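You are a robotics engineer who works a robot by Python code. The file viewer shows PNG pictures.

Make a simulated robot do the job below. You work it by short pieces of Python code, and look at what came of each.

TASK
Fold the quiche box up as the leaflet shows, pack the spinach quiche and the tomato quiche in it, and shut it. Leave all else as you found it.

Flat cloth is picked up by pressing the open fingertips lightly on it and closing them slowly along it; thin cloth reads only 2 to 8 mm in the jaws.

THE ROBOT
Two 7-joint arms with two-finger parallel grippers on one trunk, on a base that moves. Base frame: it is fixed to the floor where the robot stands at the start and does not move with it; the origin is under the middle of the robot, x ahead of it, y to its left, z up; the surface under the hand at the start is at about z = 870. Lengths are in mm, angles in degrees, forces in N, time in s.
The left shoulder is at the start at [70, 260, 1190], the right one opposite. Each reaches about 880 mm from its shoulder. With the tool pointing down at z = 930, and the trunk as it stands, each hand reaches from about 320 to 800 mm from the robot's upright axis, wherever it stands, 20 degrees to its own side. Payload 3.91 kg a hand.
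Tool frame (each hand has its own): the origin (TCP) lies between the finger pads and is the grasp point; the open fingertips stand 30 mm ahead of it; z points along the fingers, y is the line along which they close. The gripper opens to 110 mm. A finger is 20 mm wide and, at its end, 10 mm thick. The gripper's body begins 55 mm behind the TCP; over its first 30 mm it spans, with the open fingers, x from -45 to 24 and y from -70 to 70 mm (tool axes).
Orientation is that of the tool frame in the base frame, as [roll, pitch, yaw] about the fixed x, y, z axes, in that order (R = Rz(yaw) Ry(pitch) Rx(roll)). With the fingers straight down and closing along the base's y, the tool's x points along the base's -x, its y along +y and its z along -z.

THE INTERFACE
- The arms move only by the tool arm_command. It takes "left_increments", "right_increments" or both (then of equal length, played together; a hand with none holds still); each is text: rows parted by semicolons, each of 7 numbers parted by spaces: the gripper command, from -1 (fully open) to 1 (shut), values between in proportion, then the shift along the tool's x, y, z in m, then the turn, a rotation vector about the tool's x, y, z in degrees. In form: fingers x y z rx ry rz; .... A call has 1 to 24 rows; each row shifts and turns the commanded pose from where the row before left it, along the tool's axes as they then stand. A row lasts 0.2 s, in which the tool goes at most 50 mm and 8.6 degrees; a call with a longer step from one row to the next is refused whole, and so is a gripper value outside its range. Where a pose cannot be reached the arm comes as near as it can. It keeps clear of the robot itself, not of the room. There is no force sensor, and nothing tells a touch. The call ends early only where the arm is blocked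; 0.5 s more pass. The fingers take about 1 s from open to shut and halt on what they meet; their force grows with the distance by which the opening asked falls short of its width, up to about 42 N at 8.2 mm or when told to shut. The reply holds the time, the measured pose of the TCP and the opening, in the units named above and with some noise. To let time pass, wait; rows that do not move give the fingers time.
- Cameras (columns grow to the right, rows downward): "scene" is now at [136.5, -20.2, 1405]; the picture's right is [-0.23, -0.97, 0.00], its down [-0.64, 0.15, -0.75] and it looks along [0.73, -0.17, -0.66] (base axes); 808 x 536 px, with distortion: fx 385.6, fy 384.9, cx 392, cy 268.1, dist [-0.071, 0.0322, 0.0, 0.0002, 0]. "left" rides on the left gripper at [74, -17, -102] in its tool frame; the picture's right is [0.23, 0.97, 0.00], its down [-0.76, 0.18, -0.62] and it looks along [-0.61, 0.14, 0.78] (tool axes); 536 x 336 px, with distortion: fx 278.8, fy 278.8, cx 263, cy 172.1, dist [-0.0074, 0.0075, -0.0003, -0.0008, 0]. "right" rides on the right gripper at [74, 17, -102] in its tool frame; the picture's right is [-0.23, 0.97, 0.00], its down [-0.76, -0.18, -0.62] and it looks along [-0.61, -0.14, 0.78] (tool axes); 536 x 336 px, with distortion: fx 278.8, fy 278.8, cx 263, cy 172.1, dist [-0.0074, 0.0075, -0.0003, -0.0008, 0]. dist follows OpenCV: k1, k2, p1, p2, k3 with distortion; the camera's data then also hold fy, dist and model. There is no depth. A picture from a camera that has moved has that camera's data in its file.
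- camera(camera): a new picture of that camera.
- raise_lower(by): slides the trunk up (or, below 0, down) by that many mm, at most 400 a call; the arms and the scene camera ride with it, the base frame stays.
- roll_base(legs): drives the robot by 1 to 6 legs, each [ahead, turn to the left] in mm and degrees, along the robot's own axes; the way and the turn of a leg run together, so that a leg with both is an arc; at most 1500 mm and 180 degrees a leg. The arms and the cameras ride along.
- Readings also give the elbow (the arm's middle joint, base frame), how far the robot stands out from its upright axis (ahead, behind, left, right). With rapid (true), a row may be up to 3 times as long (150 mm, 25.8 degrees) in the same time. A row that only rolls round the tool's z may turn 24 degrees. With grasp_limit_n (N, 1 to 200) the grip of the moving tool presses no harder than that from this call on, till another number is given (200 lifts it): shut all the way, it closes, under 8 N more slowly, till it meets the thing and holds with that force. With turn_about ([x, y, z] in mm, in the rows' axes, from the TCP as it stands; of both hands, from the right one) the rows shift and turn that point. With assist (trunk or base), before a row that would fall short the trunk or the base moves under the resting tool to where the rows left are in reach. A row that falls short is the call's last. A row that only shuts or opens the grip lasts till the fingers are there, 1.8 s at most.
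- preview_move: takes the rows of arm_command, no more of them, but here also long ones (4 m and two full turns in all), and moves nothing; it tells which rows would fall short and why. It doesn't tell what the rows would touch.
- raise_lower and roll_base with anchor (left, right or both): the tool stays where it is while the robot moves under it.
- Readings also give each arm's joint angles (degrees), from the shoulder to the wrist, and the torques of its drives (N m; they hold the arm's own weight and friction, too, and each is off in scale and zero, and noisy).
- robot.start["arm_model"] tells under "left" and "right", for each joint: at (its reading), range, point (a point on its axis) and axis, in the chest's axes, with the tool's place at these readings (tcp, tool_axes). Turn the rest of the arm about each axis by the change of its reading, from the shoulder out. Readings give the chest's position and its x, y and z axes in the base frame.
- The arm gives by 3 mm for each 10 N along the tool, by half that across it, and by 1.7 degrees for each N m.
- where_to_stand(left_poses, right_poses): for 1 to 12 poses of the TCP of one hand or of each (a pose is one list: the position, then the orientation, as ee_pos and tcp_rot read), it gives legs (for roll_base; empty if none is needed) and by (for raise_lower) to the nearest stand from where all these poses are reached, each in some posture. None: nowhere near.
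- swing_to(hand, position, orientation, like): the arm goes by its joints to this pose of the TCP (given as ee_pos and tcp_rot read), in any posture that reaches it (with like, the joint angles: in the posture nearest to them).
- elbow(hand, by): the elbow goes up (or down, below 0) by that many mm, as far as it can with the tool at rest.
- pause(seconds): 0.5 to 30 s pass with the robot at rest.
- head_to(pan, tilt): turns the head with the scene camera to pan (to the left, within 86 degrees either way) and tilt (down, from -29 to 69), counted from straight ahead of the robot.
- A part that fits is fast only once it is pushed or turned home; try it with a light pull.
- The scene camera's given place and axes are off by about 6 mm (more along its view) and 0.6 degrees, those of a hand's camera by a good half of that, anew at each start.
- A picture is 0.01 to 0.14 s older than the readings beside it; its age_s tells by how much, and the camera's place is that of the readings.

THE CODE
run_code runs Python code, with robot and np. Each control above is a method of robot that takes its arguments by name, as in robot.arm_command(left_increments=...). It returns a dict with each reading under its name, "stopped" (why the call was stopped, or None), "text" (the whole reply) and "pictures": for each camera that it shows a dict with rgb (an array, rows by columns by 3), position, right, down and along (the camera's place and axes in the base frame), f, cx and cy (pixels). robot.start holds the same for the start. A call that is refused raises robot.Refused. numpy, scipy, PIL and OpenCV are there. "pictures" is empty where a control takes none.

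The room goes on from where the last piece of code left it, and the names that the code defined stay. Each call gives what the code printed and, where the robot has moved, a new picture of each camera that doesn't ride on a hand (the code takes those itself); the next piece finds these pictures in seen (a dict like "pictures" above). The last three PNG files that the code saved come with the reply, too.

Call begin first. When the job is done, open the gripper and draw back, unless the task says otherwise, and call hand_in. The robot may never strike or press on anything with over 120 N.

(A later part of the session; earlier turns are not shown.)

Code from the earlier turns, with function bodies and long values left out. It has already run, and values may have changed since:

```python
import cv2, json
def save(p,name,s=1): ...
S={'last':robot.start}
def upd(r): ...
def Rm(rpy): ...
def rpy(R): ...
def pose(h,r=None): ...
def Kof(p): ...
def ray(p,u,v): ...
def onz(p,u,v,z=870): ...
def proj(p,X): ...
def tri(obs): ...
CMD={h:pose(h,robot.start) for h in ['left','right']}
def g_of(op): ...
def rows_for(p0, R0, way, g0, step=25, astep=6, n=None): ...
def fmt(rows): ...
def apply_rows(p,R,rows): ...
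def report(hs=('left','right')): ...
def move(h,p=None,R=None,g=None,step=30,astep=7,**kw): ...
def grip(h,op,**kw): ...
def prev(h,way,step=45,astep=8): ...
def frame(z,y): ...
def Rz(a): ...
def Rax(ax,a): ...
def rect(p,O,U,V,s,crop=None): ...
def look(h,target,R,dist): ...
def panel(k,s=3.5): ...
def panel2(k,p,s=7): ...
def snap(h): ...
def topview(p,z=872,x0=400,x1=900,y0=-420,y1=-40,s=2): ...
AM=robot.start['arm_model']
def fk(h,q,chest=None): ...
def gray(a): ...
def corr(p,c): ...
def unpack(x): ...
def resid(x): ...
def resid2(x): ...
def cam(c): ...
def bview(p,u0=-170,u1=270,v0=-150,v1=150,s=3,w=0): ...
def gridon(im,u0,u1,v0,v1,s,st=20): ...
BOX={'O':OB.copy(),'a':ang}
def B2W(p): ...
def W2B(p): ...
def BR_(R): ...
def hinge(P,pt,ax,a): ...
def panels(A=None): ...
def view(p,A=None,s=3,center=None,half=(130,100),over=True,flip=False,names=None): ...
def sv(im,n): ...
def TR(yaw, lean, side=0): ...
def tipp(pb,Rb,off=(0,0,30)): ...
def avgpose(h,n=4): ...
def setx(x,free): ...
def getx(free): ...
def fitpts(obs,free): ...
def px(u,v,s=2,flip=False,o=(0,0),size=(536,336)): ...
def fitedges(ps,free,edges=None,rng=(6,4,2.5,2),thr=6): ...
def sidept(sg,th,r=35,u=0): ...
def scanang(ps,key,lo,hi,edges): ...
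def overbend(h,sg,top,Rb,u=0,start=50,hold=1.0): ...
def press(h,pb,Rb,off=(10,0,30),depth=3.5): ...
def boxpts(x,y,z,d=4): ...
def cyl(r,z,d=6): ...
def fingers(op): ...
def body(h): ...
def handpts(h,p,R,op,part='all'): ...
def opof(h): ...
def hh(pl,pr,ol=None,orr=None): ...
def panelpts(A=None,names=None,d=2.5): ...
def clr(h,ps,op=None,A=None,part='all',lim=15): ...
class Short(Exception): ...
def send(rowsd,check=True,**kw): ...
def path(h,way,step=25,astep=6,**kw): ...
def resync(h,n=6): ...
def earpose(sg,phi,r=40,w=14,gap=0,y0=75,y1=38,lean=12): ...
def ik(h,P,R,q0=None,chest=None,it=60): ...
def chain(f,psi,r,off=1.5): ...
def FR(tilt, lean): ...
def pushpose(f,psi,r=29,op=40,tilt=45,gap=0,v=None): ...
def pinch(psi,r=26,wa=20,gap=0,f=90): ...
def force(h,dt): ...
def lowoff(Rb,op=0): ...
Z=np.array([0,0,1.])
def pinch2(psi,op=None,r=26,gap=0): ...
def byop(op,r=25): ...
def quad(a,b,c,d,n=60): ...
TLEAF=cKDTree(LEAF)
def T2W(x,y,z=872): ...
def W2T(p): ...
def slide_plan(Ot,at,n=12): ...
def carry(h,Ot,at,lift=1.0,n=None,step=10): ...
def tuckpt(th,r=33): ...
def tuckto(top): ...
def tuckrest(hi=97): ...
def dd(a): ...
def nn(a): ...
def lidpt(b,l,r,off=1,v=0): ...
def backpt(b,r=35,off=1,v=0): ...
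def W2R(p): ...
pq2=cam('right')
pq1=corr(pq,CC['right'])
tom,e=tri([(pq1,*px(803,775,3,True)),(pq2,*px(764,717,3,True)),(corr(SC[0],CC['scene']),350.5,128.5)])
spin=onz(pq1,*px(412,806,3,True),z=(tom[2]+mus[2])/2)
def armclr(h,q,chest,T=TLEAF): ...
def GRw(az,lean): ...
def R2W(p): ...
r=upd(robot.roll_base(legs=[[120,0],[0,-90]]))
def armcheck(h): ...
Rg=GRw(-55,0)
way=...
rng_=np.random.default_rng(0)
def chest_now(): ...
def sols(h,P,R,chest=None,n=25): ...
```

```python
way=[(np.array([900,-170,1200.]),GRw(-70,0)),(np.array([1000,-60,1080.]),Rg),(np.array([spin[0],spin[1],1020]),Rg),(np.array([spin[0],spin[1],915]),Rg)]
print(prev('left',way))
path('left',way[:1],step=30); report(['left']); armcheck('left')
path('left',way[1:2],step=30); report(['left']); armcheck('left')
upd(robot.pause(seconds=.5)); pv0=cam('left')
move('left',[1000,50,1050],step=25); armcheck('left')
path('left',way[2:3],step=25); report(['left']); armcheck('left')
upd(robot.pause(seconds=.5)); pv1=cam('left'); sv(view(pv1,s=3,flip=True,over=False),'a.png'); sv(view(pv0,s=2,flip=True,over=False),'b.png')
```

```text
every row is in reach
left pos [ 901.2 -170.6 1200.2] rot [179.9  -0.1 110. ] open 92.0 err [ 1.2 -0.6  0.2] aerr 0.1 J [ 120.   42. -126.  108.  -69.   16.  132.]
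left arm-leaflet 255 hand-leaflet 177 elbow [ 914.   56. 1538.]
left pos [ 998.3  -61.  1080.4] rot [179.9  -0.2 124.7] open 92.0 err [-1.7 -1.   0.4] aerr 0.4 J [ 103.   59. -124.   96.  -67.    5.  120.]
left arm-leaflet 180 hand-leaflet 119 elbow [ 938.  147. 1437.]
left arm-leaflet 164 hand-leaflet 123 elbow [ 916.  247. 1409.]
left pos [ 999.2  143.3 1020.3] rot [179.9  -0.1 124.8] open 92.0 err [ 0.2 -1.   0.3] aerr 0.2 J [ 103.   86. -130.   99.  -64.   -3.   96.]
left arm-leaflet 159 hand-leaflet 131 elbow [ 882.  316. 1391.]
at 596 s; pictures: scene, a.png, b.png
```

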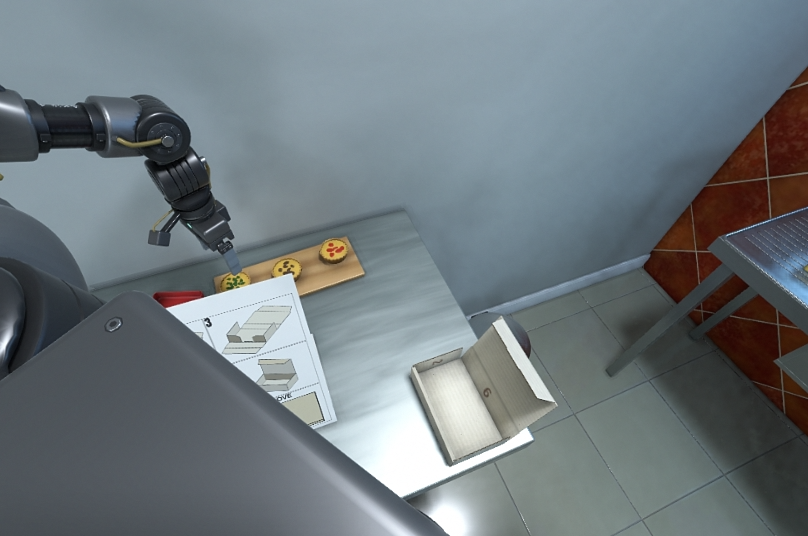

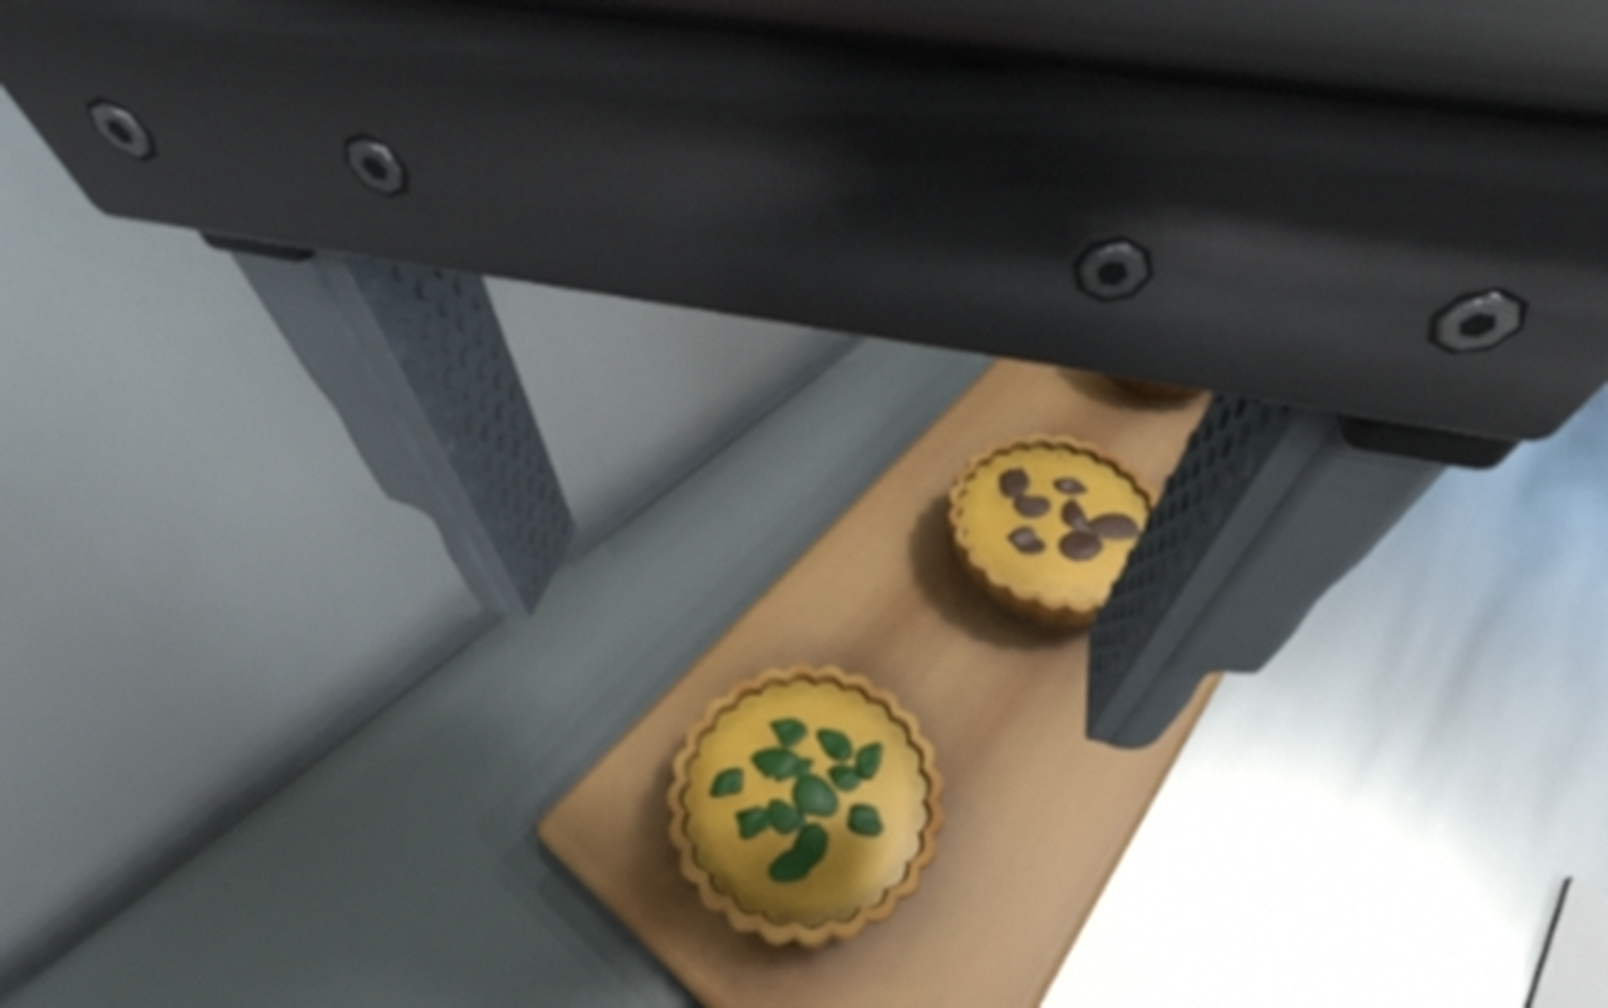

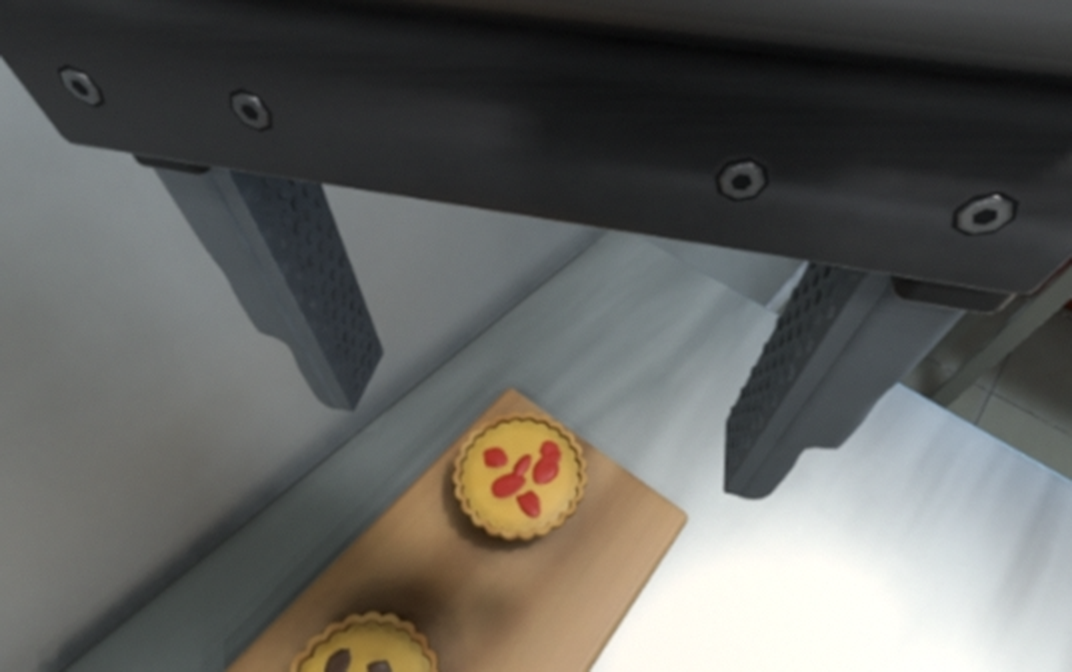

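```python
def circ(p,pts,s,z):
    W=np.array([onz(p,*px(u,v,s,True),z=z) for u,v in pts])[:,:2]
    x=np.linalg.lstsq(np.c_[2*W,np.ones(len(W))],(W**2).sum(1),rcond=None)[0]; return x[:2],2*np.sqrt(x[2]+x[0]**2+x[1]**2)
rimS=[(805,663),(942,798),(805,945),(667,802),(903,706),(902,904),(708,906),(710,703)]
rimT=[(519,415),(587,477),(520,540),(452,478)]
for z in (898,902,906): print(z,circ(pv1,rimS,3,z),circ(pv0,rimT,2,z))
print(tri([(pv1,*px(804,802,3,True)),(pq1,*px(412,806,3,True))]),tri([(pv0,*px(519,477,2,True)),(pq1,*px(803,775,3,True)),(pq2,*px(764,717,3,True))]))
print('board corner',tri([(pv0,*px(687,516,2,True)),(pq1,*px(891,921,3,True)),(pq2,*px(788,840,3,True))]))
cS,dS=circ(pv1,rimS,3,903); cT,dT=circ(pv0,rimT,2,903)
move('left',[cS[0],cS[1],950],step=15); report(['left']); armcheck('left')
upd(robot.pause(seconds=.5)); pv2=cam('left'); sv(view(pv2,s=3,flip=True,over=False),'a.png')
```

```text
898 (array([1001.8,  141.1]), np.float64(70.93728689464736)) (array([1045.5,  -88.1]), np.float64(70.15516549535143))
902 (array([1000.8,  142. ]), np.float64(69.62779463989715)) (array([1044.1,  -87. ]), np.float64(69.14854178063706))
906 (array([999.8, 142.9]), np.float64(68.31830238514402)) (array([1042.7,  -86. ]), np.float64(68.14191806579281))
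(array([998.8, 144.1, 902. ]), [0.04190644476343153, 0.041906444763355026]) (array([1044. ,  -86. ,  902.4]), [1.517830247355918, 0.8051203059333042, 2.1239500730761245])
board corner (array([ 973.8, -144.8,  876.8]), [0.1217384224552789, 0.8900844019320656, 0.818292521658519])
left pos [1000.   139.6  951.5] rot [-180.    -0.2  124.8] open 92.0 err [-0.6 -2.6  1.5] aerr 0.3 J [  86.   80. -127.   93.  -50.   -2.   96.]
left arm-leaflet 147 hand-leaflet 131 elbow [ 899.  284. 1372.]
at 598 s; pictures: scene, a.png
```

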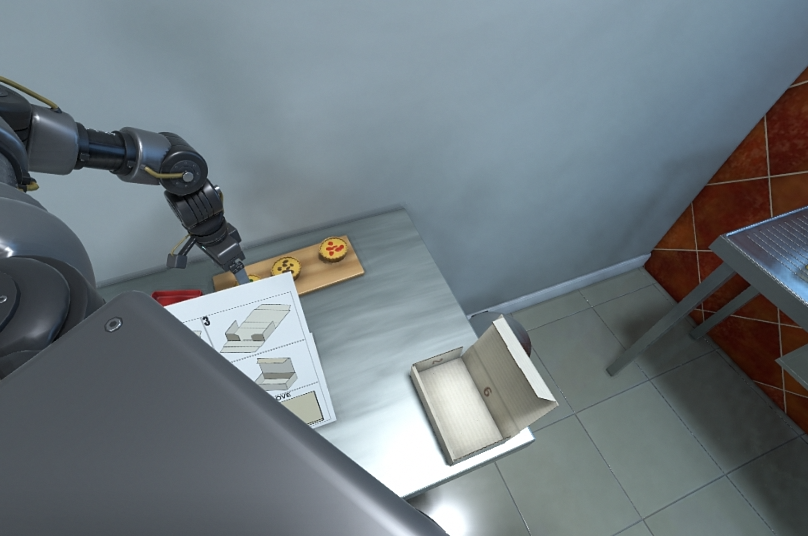

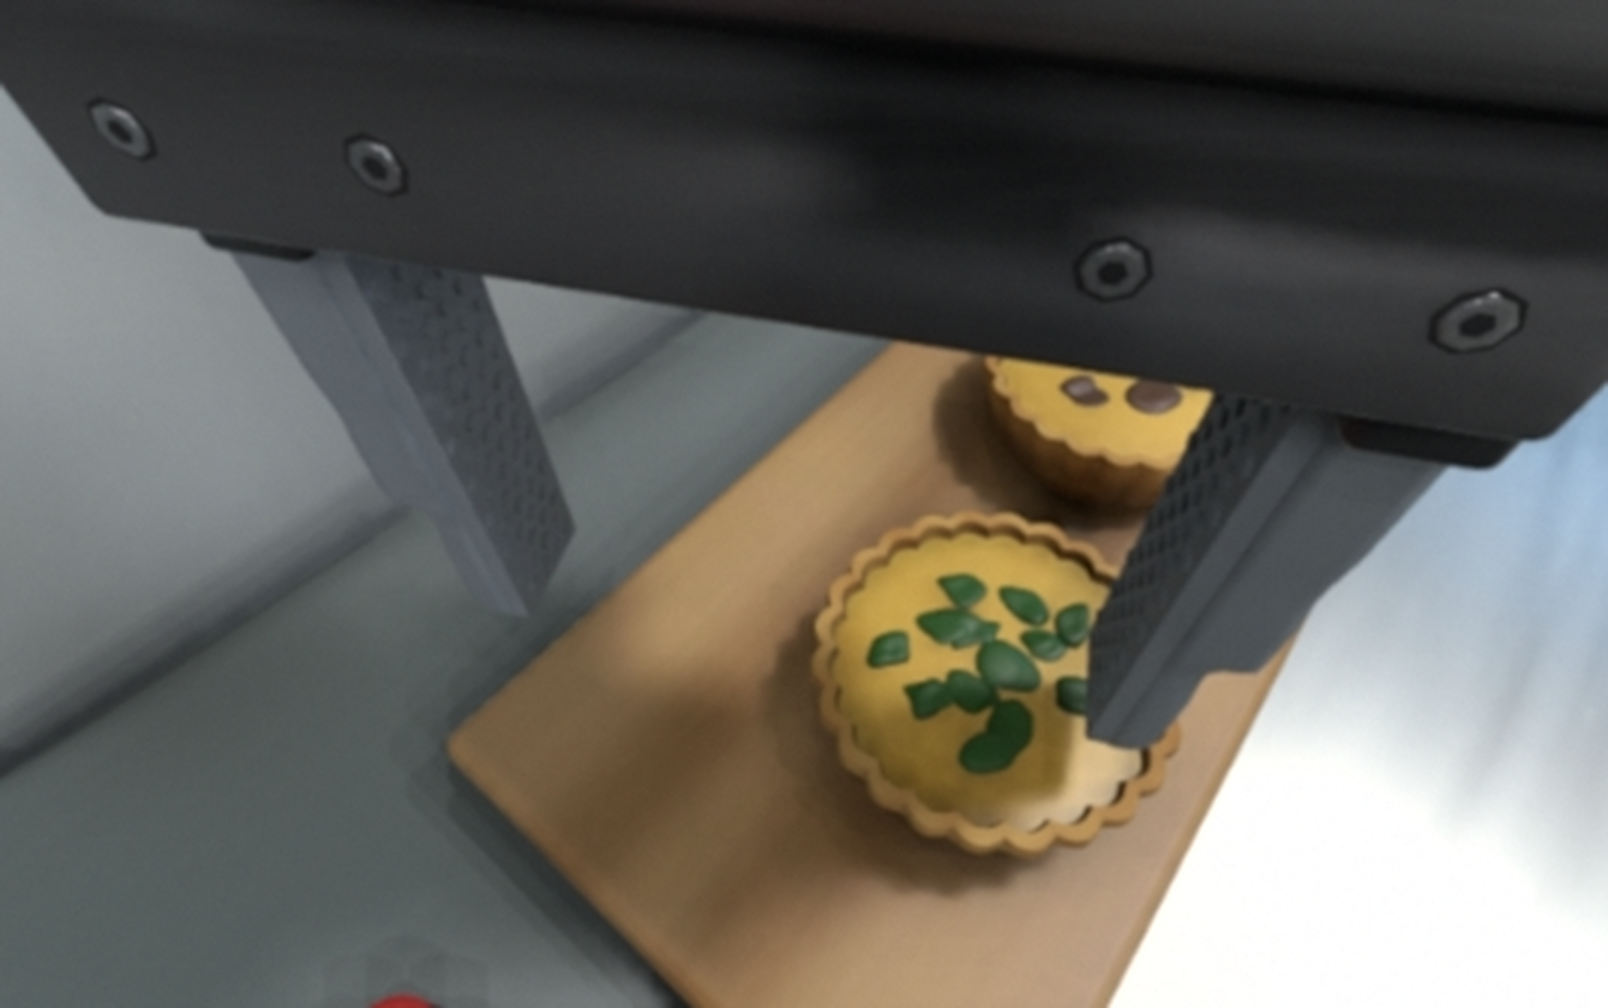

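```python
rimS2=[(970,511),(812,670),(1030,853),(1180,740),(860,555),(880,800),(1130,805),(1090,550)]
print('rim now',circ(pv2,rimS2,3,903),'before',cS)
print('board corner',onz(pv1,*px(540,830,3,True),z=877),onz(pv2,*px(448,745,3,True),z=877))
print('mush bit',onz(pv1,*px(1026,540,3,True),z=903),onz(pv2,*px(1085,391,3,True),z=903))
p=cam('left'); sv(view(p,s=2,flip=True,over=False),'a.png'); ps_=cam('scene'); sv(view(ps_,s=5,over=False)[1000:1700,700:2000],'b.png')
print(pv2['position'],p['position'])
```

```text
rim now (array([979.6, 112. ]), np.float64(68.55852603635635)) before [1000.6  142.2]
board corner [1047.6  197.7  877. ] [1048.2  197.9  877. ]
mush bit [1012.2   40.5  903. ] [1011.3   40.9  903. ]
[ 948.3  185.8 1046.1] [ 948.3  185.8 1046.1]
at 598 s; pictures: a.png, b.png
```

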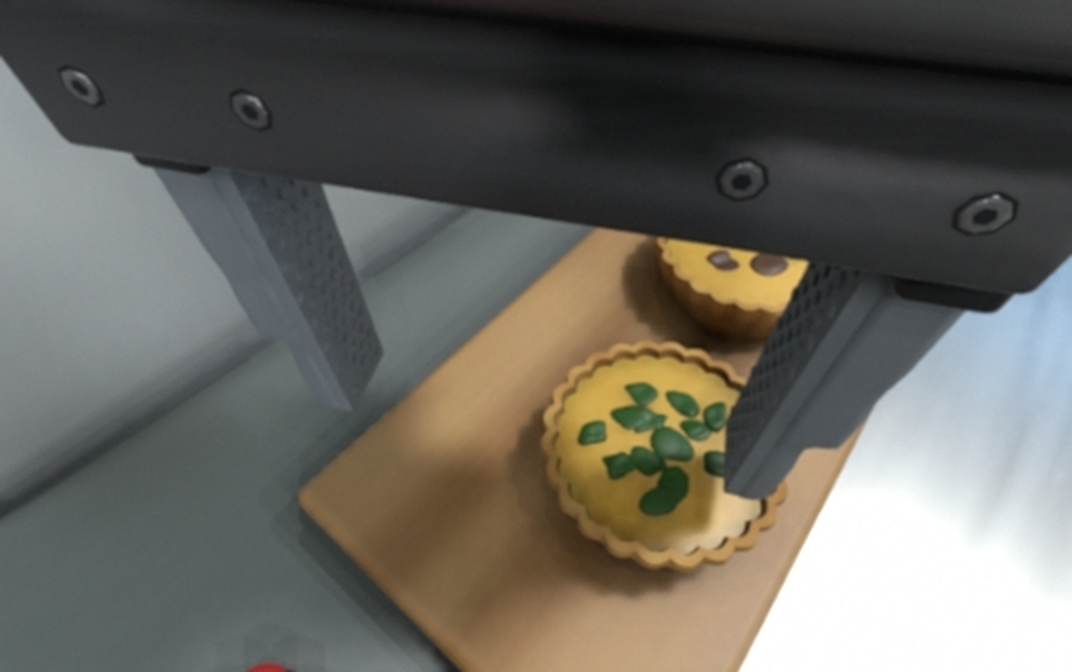

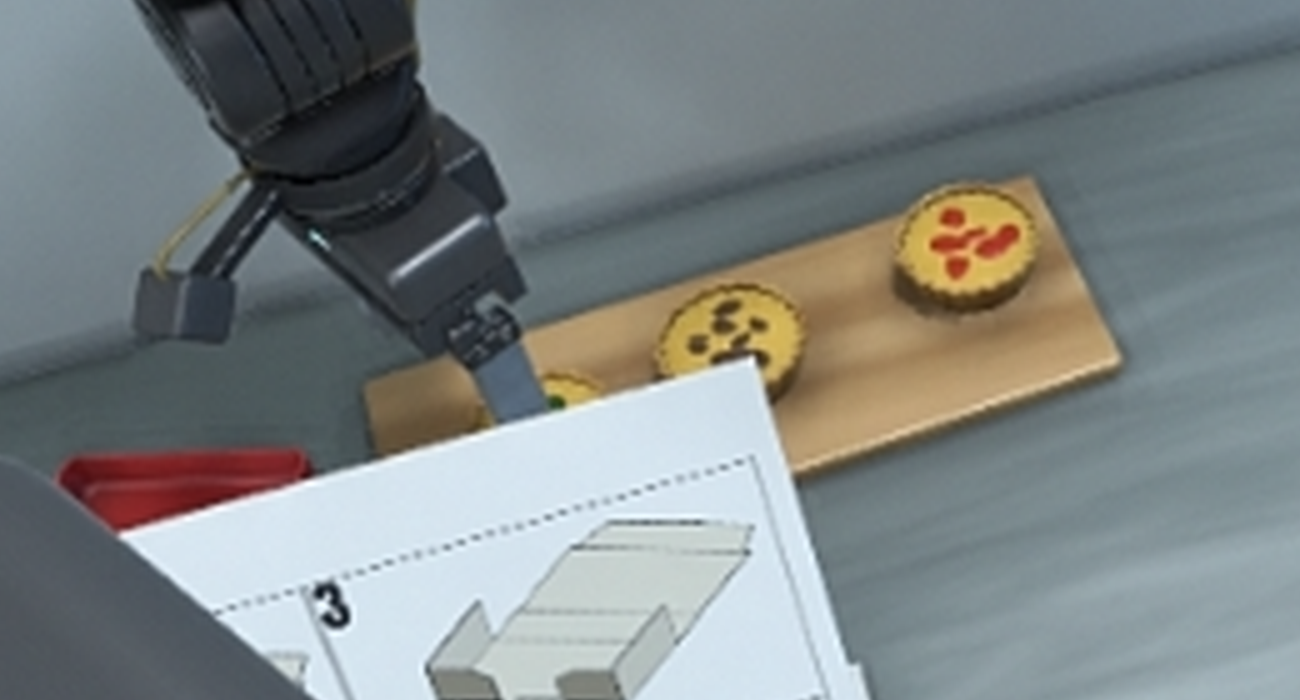

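```python
def findq(p,guess,z=903):
    O=np.array([guess[0]+60,guess[1]+60,z]); im=rect(p,O,np.array([0,-120,0.]),np.array([-120,0,0.]),4)
    hsv=cv2.cvtColor(im,cv2.COLOR_RGB2HSV)
    return im
cS,_=circ(pv2,rimS2,3,903)
move('left',[cS[0],cS[1]+1,945],step=12); upd(robot.pause(seconds=1)); report(['left']); armcheck('left')
def qview(p,c,z=903,s=3):
    im=view(p,s=s,over=False); a=np.linspace(0,2*np.pi,40); uv=(proj(p,np.c_[c[0]+34.5*np.cos(a),c[1]+34.5*np.sin(a),a*0+z])+.5)*s-.5
    cv2.polylines(im,[np.round(uv).astype(np.int32)],False,(0,0,255),1,cv2.LINE_AA); return im[::-1,::-1]
pv3=cam('left'); sv(qview(pv3,cS,s=2),'a.png')
```

```text
left pos [979.  111.4 946. ] rot [179.9  -0.2 124.8] open 92.0 err [-0.6 -1.6  1. ] aerr 0.3 J [  82.   77. -124.   96.  -48.   -6.  102.]
left arm-leaflet 123 hand-leaflet 107 elbow [ 907.  268. 1370.]
at 600 s; pictures: scene, a.png
```

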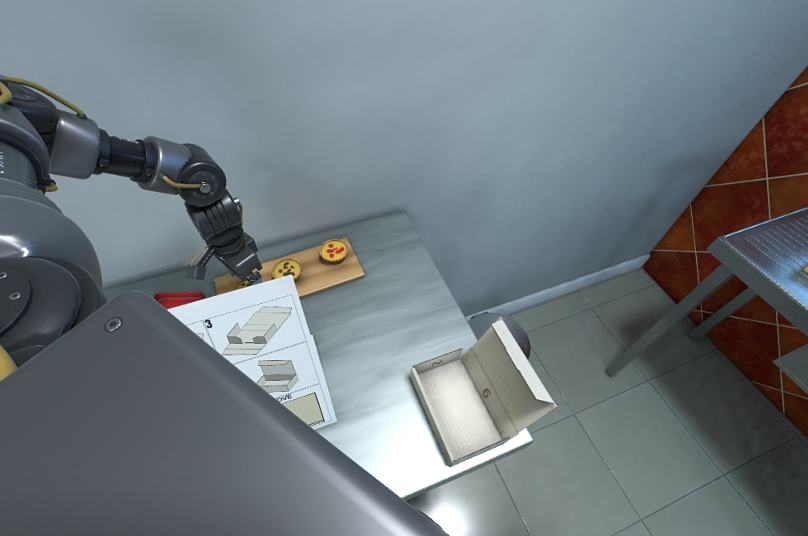

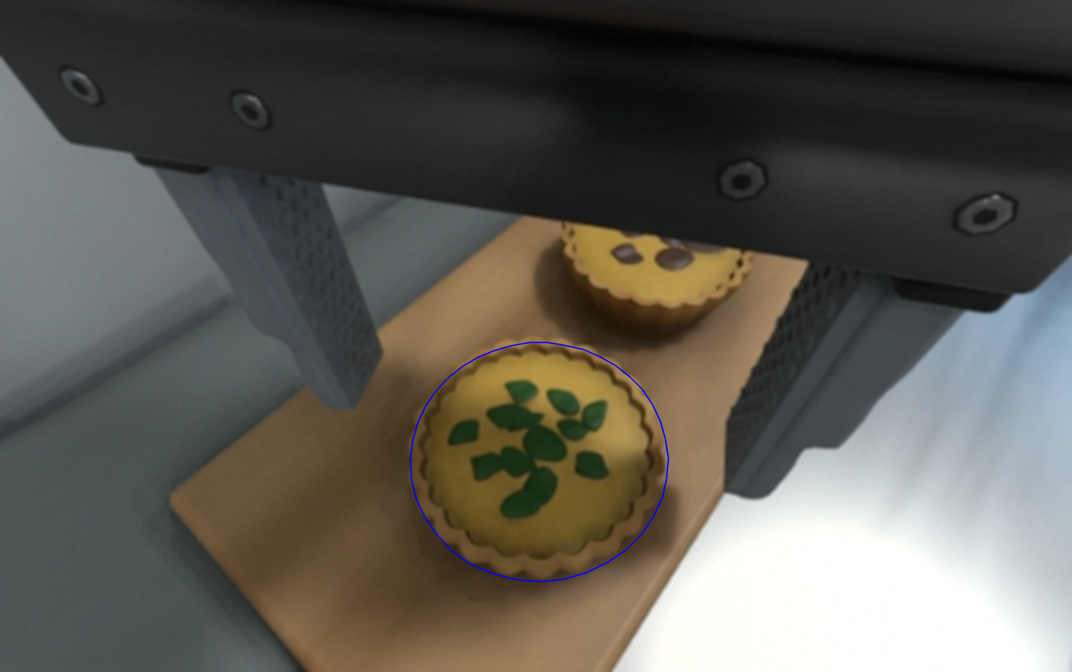

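```python
move('left',[cS[0]+.5,cS[1]+1.5,912],step=8); report(['left']); armcheck('left')
sv(qview(cam('left'),cS,s=2),'a.png')
grip('left',0,grasp_limit_n=7); upd(robot.pause(seconds=1.5)); report(['left'])
zg=avgpose('left',3)[0][2]; print('grasp z',zg)
if 60<S['last']['left_opening']<73:
    move('left',CMD['left'][0]+Z*30,step=6); upd(robot.pause(seconds=1)); report(['left'])
p=cam('left'); t_,_=pose('left'); sv(qview(p,t_,z=903+t_[2]-zg,s=2),'b.png')
```

```text
left pos [980.1 112.7 913. ] rot [179.9  -0.2 124.8] open 92.0 err [-0.  -0.8  1. ] aerr 0.3 J [  76.   74. -125.   92.  -42.   -5.  101.]
left arm-leaflet 126 hand-leaflet 98 elbow [ 912.  251. 1355.]
left pos [979.9 112.2 912.9] rot [179.8   0.1 124.8] open 68.1 err [-0.2 -1.3  0.9] aerr 0.3 J [  76.   74. -125.   92.  -42.   -6.  101.]
grasp z 912.9
left pos [981.4 114.  944.3] rot [179.8   0.1 124.8] open 68.1 err [1.3 0.5 2.3] aerr 0.3 J [  80.   78. -122.   96.  -48.   -6.  101.]
at 609 s; pictures: scene, a.png, b.png
```

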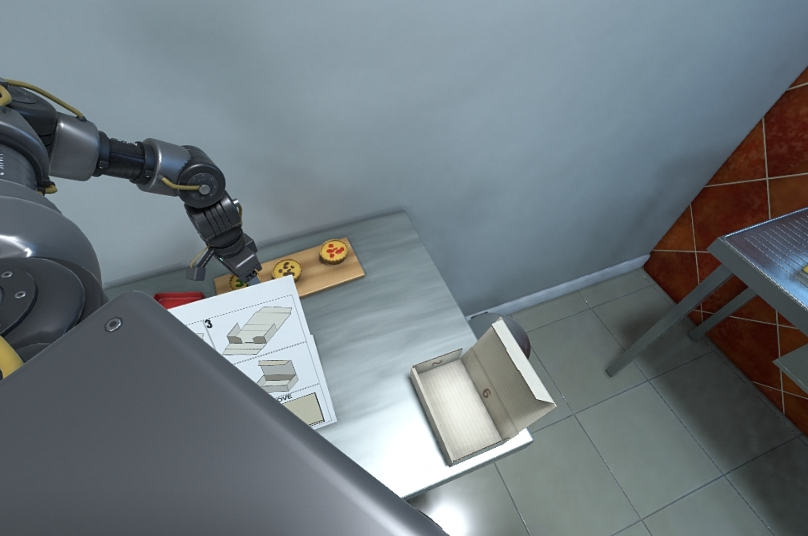

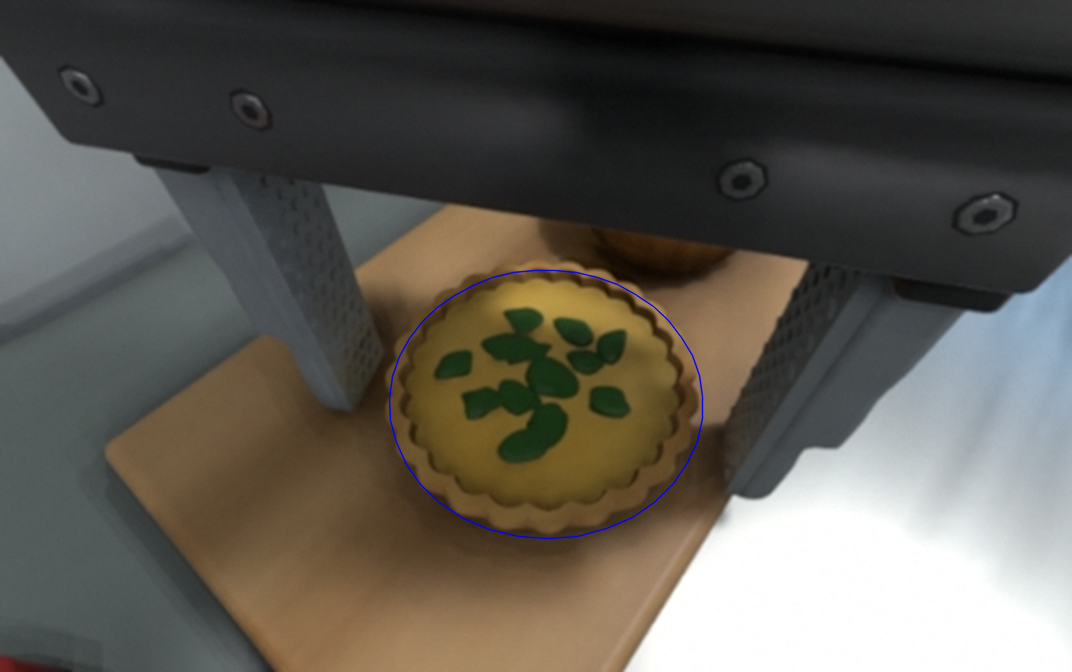

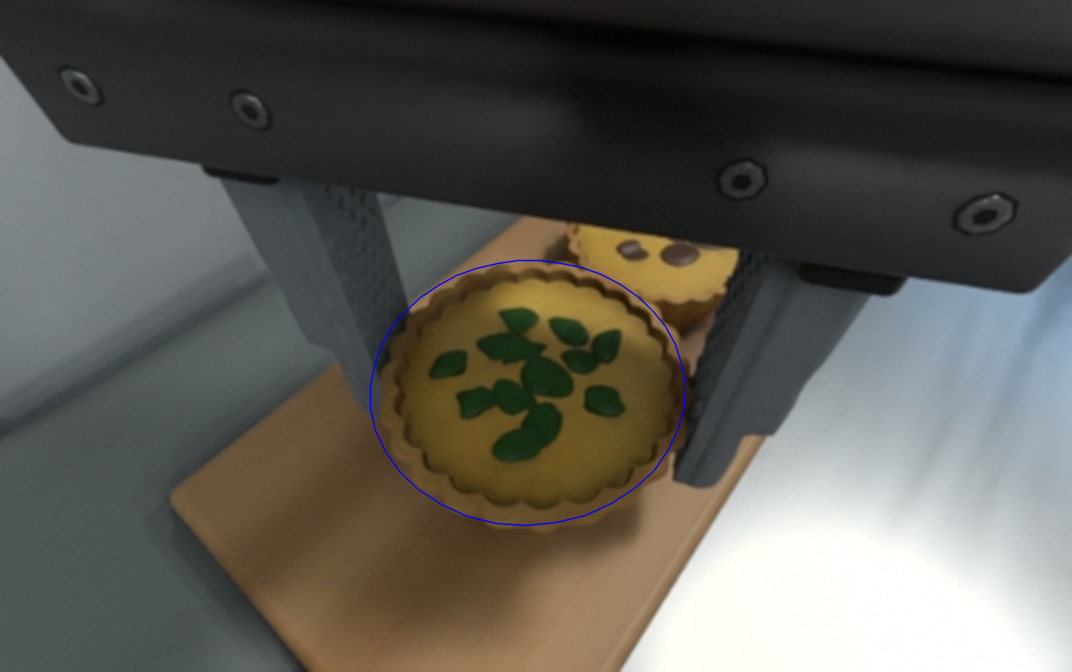

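```python
for yaw in (-30,-45,-140,-174):
    Rw=GRw(yaw,0)
    for v in (41,-41):
        pp=B2W([10,v,36.5]); print(yaw,v,clr('left',(pp,Rw),74,lim=12),clr('left',(pp+Z*55,Rw),74,lim=20),prev('left',[(np.array([950,-100,1020.]),GRw(-70,0)),(np.array([750,-190,1000.]),Rw),(pp+Z*55,Rw),(pp,Rw)])[:110])
```

```text
-30 41 {'base': 6.5, 'sidel': 8.7, 'inner': 11.1, 'back': 2.5, 'tuck': 11.7, 'table': 8.5} {'sidel': 19.5, 'tuck': 0.5} left hand would fall short: row 2, 3, 4 (row 2: joint 5, 7 at its end (1 is at the shoulder); short by 49.0 mm
-30 -41 {'base': 6.5, 'sider': 8.7, 'inner': 11.1, 'back': 2.8, 'tuck': 11.7, 'table': 8.5} {'sider': 19.5, 'tuck': 0.4} left hand would fall short: row 2, 3, 4 (row 2: joint 5, 7 at its end (1 is at the shoulder); short by 49.0 mm
-45 41 {'base': 6.5, 'sidel': 0.4, 'back': 8.5, 'table': 8.5} {'sidel': 16.0, 'tuck': 2.5} left hand would fall short: row 2, 3, 4 (row 2: joint 5, 7 at its end (1 is at the shoulder); short by 9.0 mm 
-45 -41 {'base': 6.5, 'sider': 0.4, 'back': 8.5, 'table': 8.5} {'sider': 16.0, 'tuck': 7.1} left hand would fall short: row 2, 3, 4 (row 2: joint 5, 7 at its end (1 is at the shoulder); short by 9.0 mm 
-140 41 {'base': 6.5, 'sidel': 9.5, 'inner': 10.6, 'back': 2.1, 'tuck': 11.5, 'table': 8.5} {'tuck': 0.1} every row is in reach
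-140 -41 {'base': 6.5, 'sider': 9.5, 'inner': 10.6, 'back': 2.2, 'tuck': 11.4, 'table': 8.5} {'tuck': 0.5} every row is in reach
-174 41 {'base': 6.5, 'earl': 8.9, 'inner': 6.9, 'front': 10.9, 'back': 0.3, 'lid': 8.5, 'table': 8.5} {'tuck': 0.4} every row is in reach
-174 -41 {'base': 6.5, 'earr': 9.0, 'inner': 7.0, 'front': 10.9, 'back': 0.4, 'lid': 8.5, 'table': 8.5} {'tuck': 0.4} every row is in reach
at 609 s; pictures: scene
```

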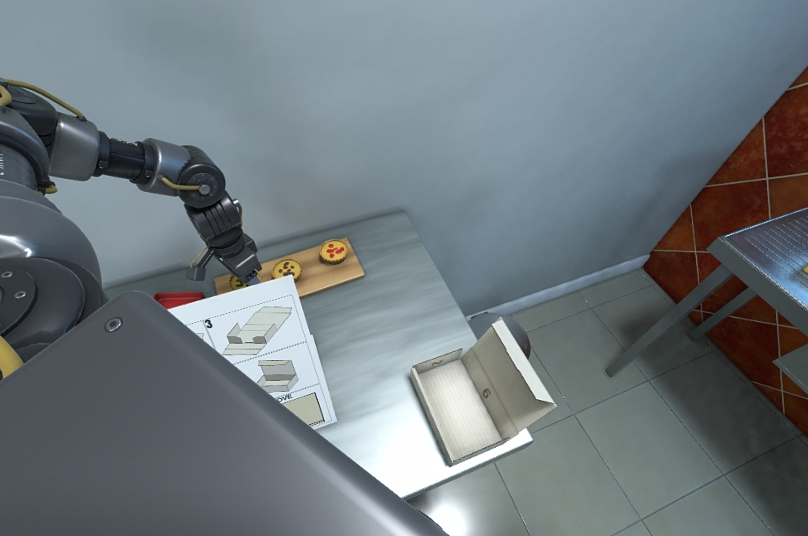

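```python
Rw=GRw(-135,0)
def placeway(v): return [(B2W([u,v,w]),Rw) for u,w in [(-6,94),(-3,82),(1,72),(2,52),(9.5,43),(10,36.7)]]
for ps in placeway(40): print(clr('left',ps,69,lim=10))
way=[(np.array([985,112,975.]),Rg),(np.array([985,-60,985.]),GRw(-65,0)),(np.array([930,-140,985.]),GRw(-90,0)),(np.array([790,-175,985.]),Rw),(B2W([-45,40,105]),Rw)]
print([TLEAF.query(handpts('left',*w,69))[0].min().round() for w in way],[clr('left',w,69,lim=30) for w in way])
for w in way:
    path('left',[w],step=18,astep=5); armcheck('left')
upd(robot.pause(seconds=1)); report(['left'])
p=cam('scene'); pl_=cam('left'); print(BOX)
sv(view(p,center=(30,0,40),half=(100,100),s=5),'a.png'); sv(view(pl_,s=2,flip=True),'b.png')
```

```text
{}
{}
{'tuck': 7.5}
{'sidel': 9.0, 'inner': 7.3, 'tuck': 6.5}
{'sidel': 9.0, 'back': 8.6, 'tuck': 7.7}
{'base': 6.7, 'sidel': 9.0, 'back': 5.7, 'table': 8.7}
[np.float64(118.0), np.float64(110.0), np.float64(97.0), np.float64(78.0), np.float64(102.0)] [{}, {}, {}, {}, {}]
left arm-leaflet 129 hand-leaflet 116 elbow [ 900.  283. 1378.]
left arm-leaflet 129 hand-leaflet 110 elbow [ 939.  136. 1366.]
left arm-leaflet 123 hand-leaflet 98 elbow [ 936.   60. 1368.]
left arm-leaflet 109 hand-leaflet 78 elbow [ 917.  -15. 1364.]
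left arm-leaflet 150 hand-leaflet 107 elbow [ 860. -113. 1334.]
left pos [ 659.8 -195.9  978.5] rot [180.   -0.1  45. ] open 68.1 err [-0.6 -2.6  1.5] aerr 0.1 J [  82.   17. -117.  119.  -68.  -21.  105.]
{'O': array([ 625.1, -242. ,  872. ]), 'a': np.float64(-84.35873160374096)}
crop origin 373 295 scale 5
at 620 s; pictures: scene, a.png, b.png
```

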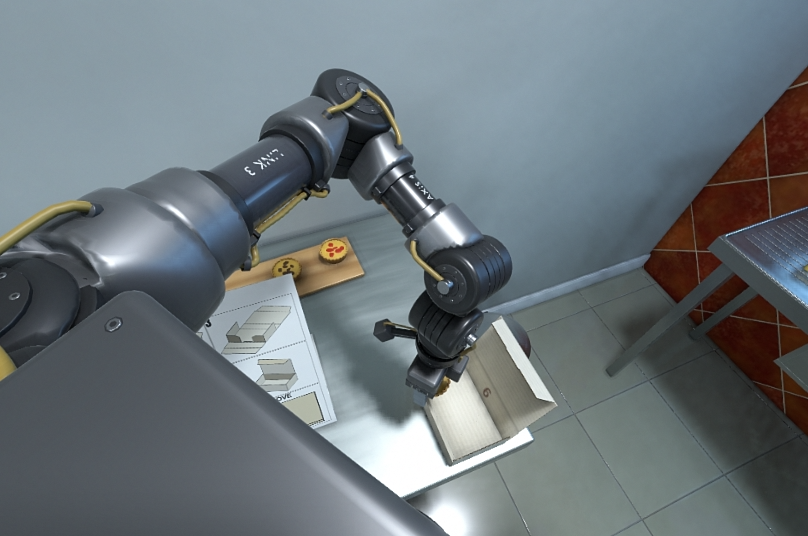

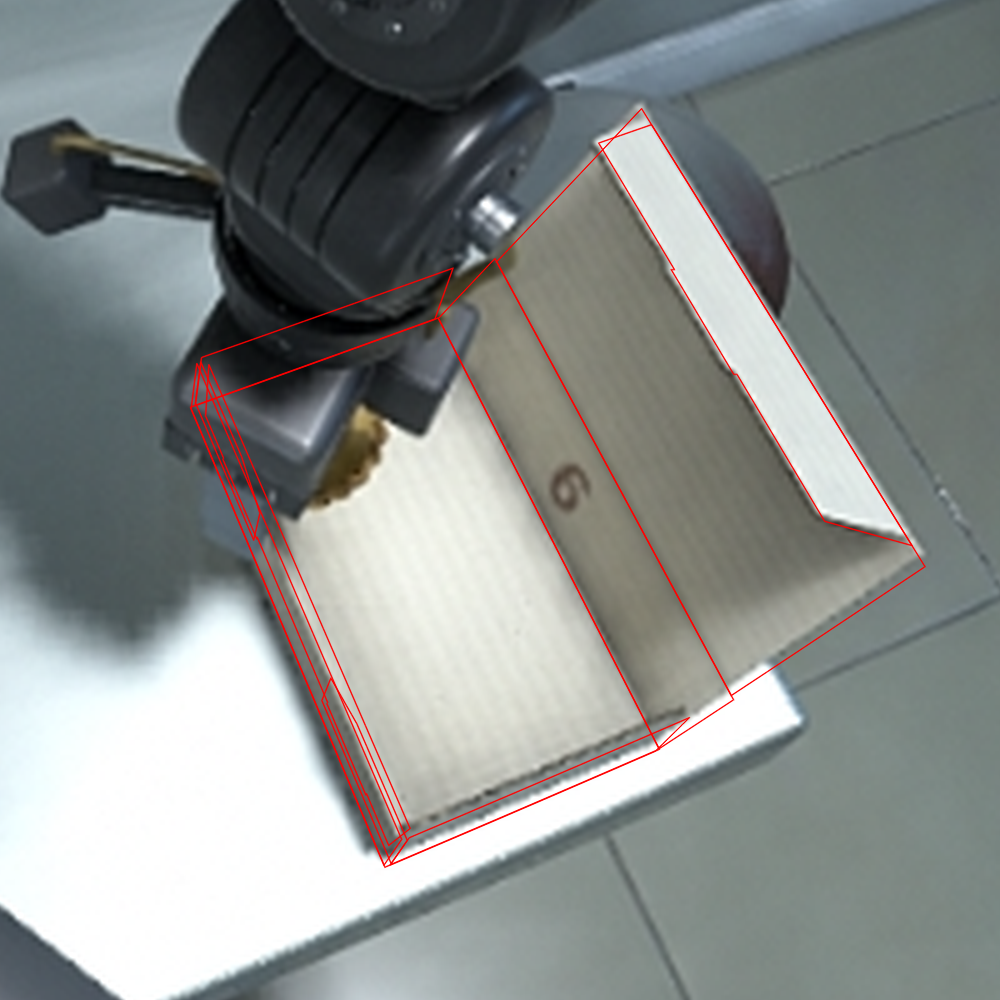

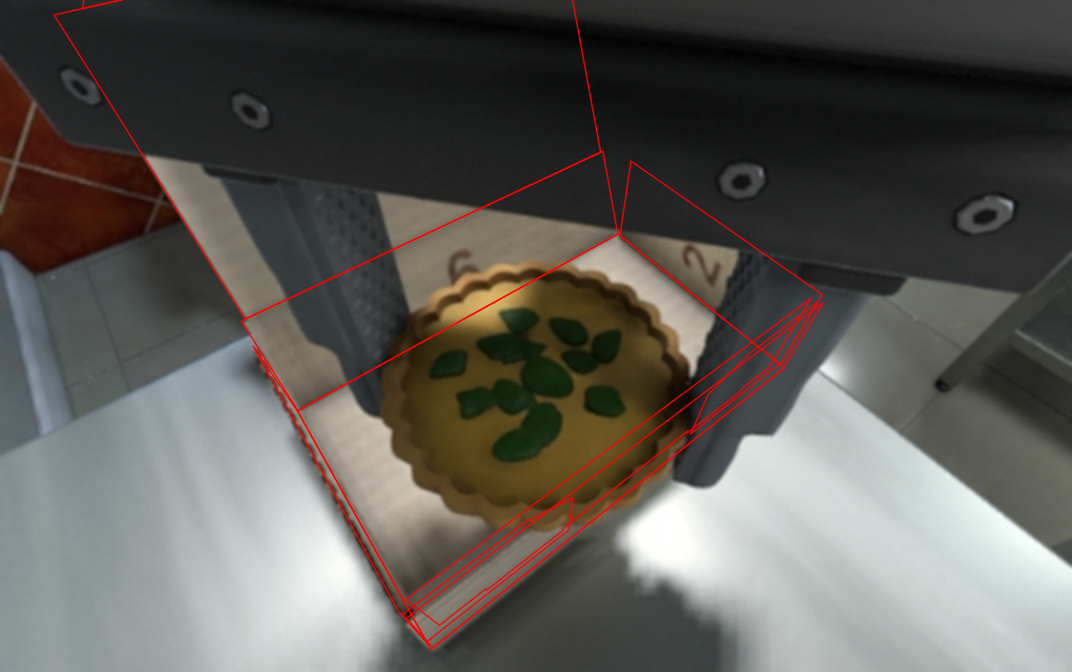

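```python
def place(v):
    W=placeway(v)
    path('left',W[:1],step=12); p,_=avgpose('left',3); e=p-CMD['left'][0]; print('err',e)
    path('left',[(w[0]-e*.8,w[1]) for w in W[1:4]],step=6); p,_=avgpose('left',2); print('at',W2B(p)); e=.5*e+.5*(p-CMD['left'][0])
    sv(view(cam('left'),s=2,flip=True),'a.png')
    path('left',[(w[0]-e,w[1]) for w in W[4:]],step=3); p,t=avgpose('left',3); print('at',W2B(p),'err',p-CMD['left'][0])
    sv(view(cam('left'),s=2,flip=True),'b.png'); return e
e=place(41)
```

```text
err [-0.2 -1.1  1.5]
at [ 2.1 41.  52. ]
at [ 9.5 40.4 34.9] err [-0.8 -0.7 -0.4]
at 630 s; pictures: scene, a.png, b.png
```

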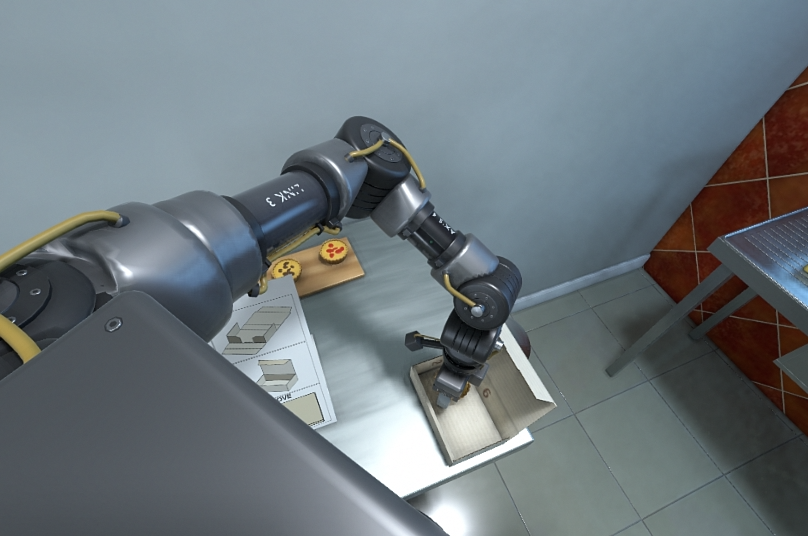

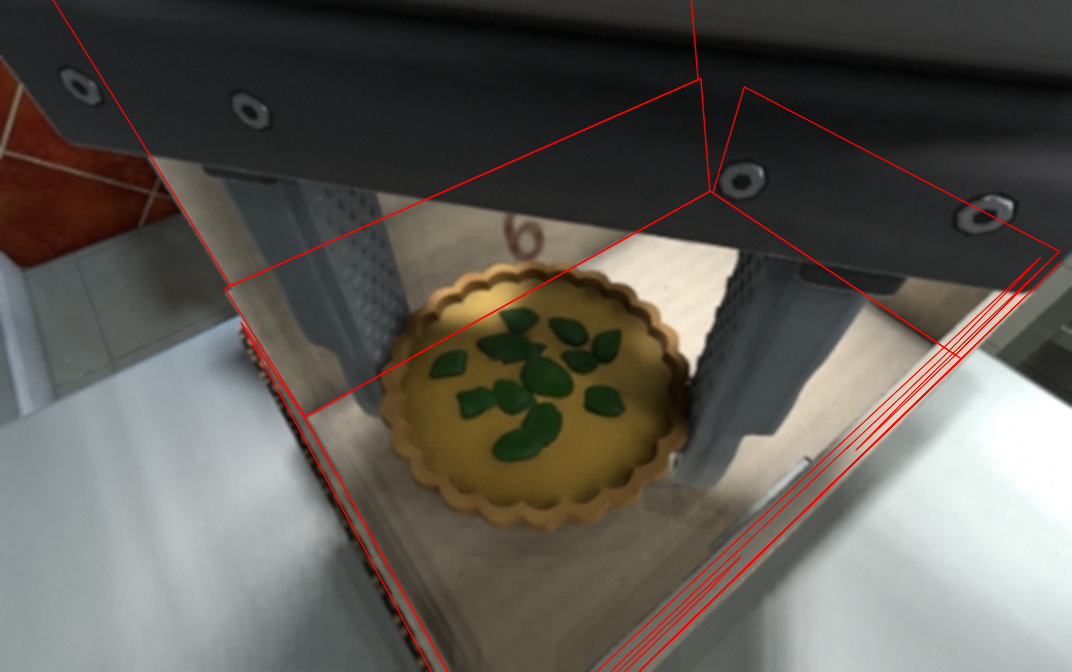

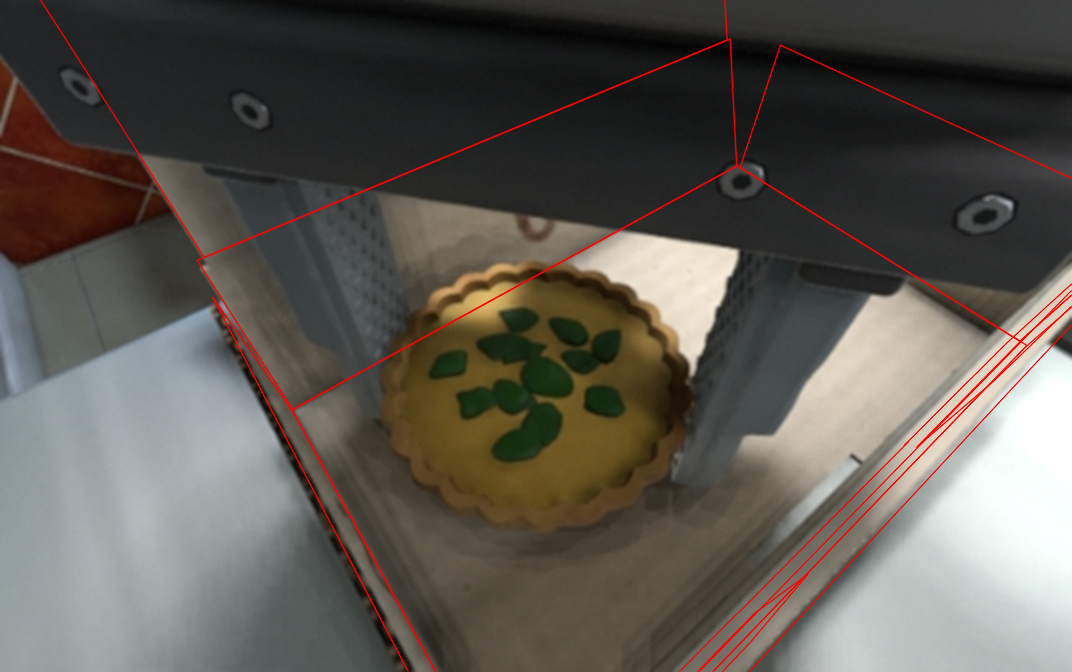

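```python
def leave(v,e):
    move('left',CMD['left'][0]-Z*.8,step=2)
    grip('left',75.5); upd(robot.pause(seconds=.5)); report(['left'])
    W=[(B2W([u,v,w])-e,Rw) for u,w in [(9,45),(7.5,58),(3,64),(1,76),(-6,90),(-45,110)]]
    print([clr('left',(w[0]+e,w[1]),75.5,lim=8) for w in W])
    path('left',W,step=6)
leave(41,e)
upd(robot.pause(seconds=.5)); sv(view(cam('left'),s=2,flip=True),'a.png')
Rt=GRw(-65,0)
path('left',[(np.array([790,-175,1000.]),Rw,g_of(92)),(np.array([930,-140,1000.]),GRw(-90,0)),(np.array([cT[0],cT[1],1000.]),Rt)],step=25); armcheck('left')
move('left',[cT[0],cT[1],946],step=12); upd(robot.pause(seconds=1.5)); report(['left']); armcheck('left')
pv4=cam('left'); sv(qview(pv4,cT,s=2),'b.png')
```

```text
left pos [ 666.3 -247.3  906.9] rot [180.   -0.1  45. ] open 74.9 err [-0.7 -0.5  0.4] aerr 0.1 J [  75.   12. -118.   98.  -61.  -19.   90.]
[{'sidel': 5.9, 'back': 7.4, 'tuck': 6.3}, {'tuck': 1.2}, {'tuck': 5.7}, {'tuck': 7.5}, {}, {}]
left arm-leaflet 179 hand-leaflet 165 elbow [ 939.   95. 1372.]
left pos [1042.9  -89.9  945.9] rot [-179.9    0.1  114.7] open 92.3 err [-0.9 -3.1 -0.1] aerr 0.3 J [  78.   48. -114.   66.  -56.    5.   96.]
left arm-leaflet 154 hand-leaflet 175 elbow [ 933.   80. 1337.]
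at 644 s; pictures: scene, a.png, b.png
```

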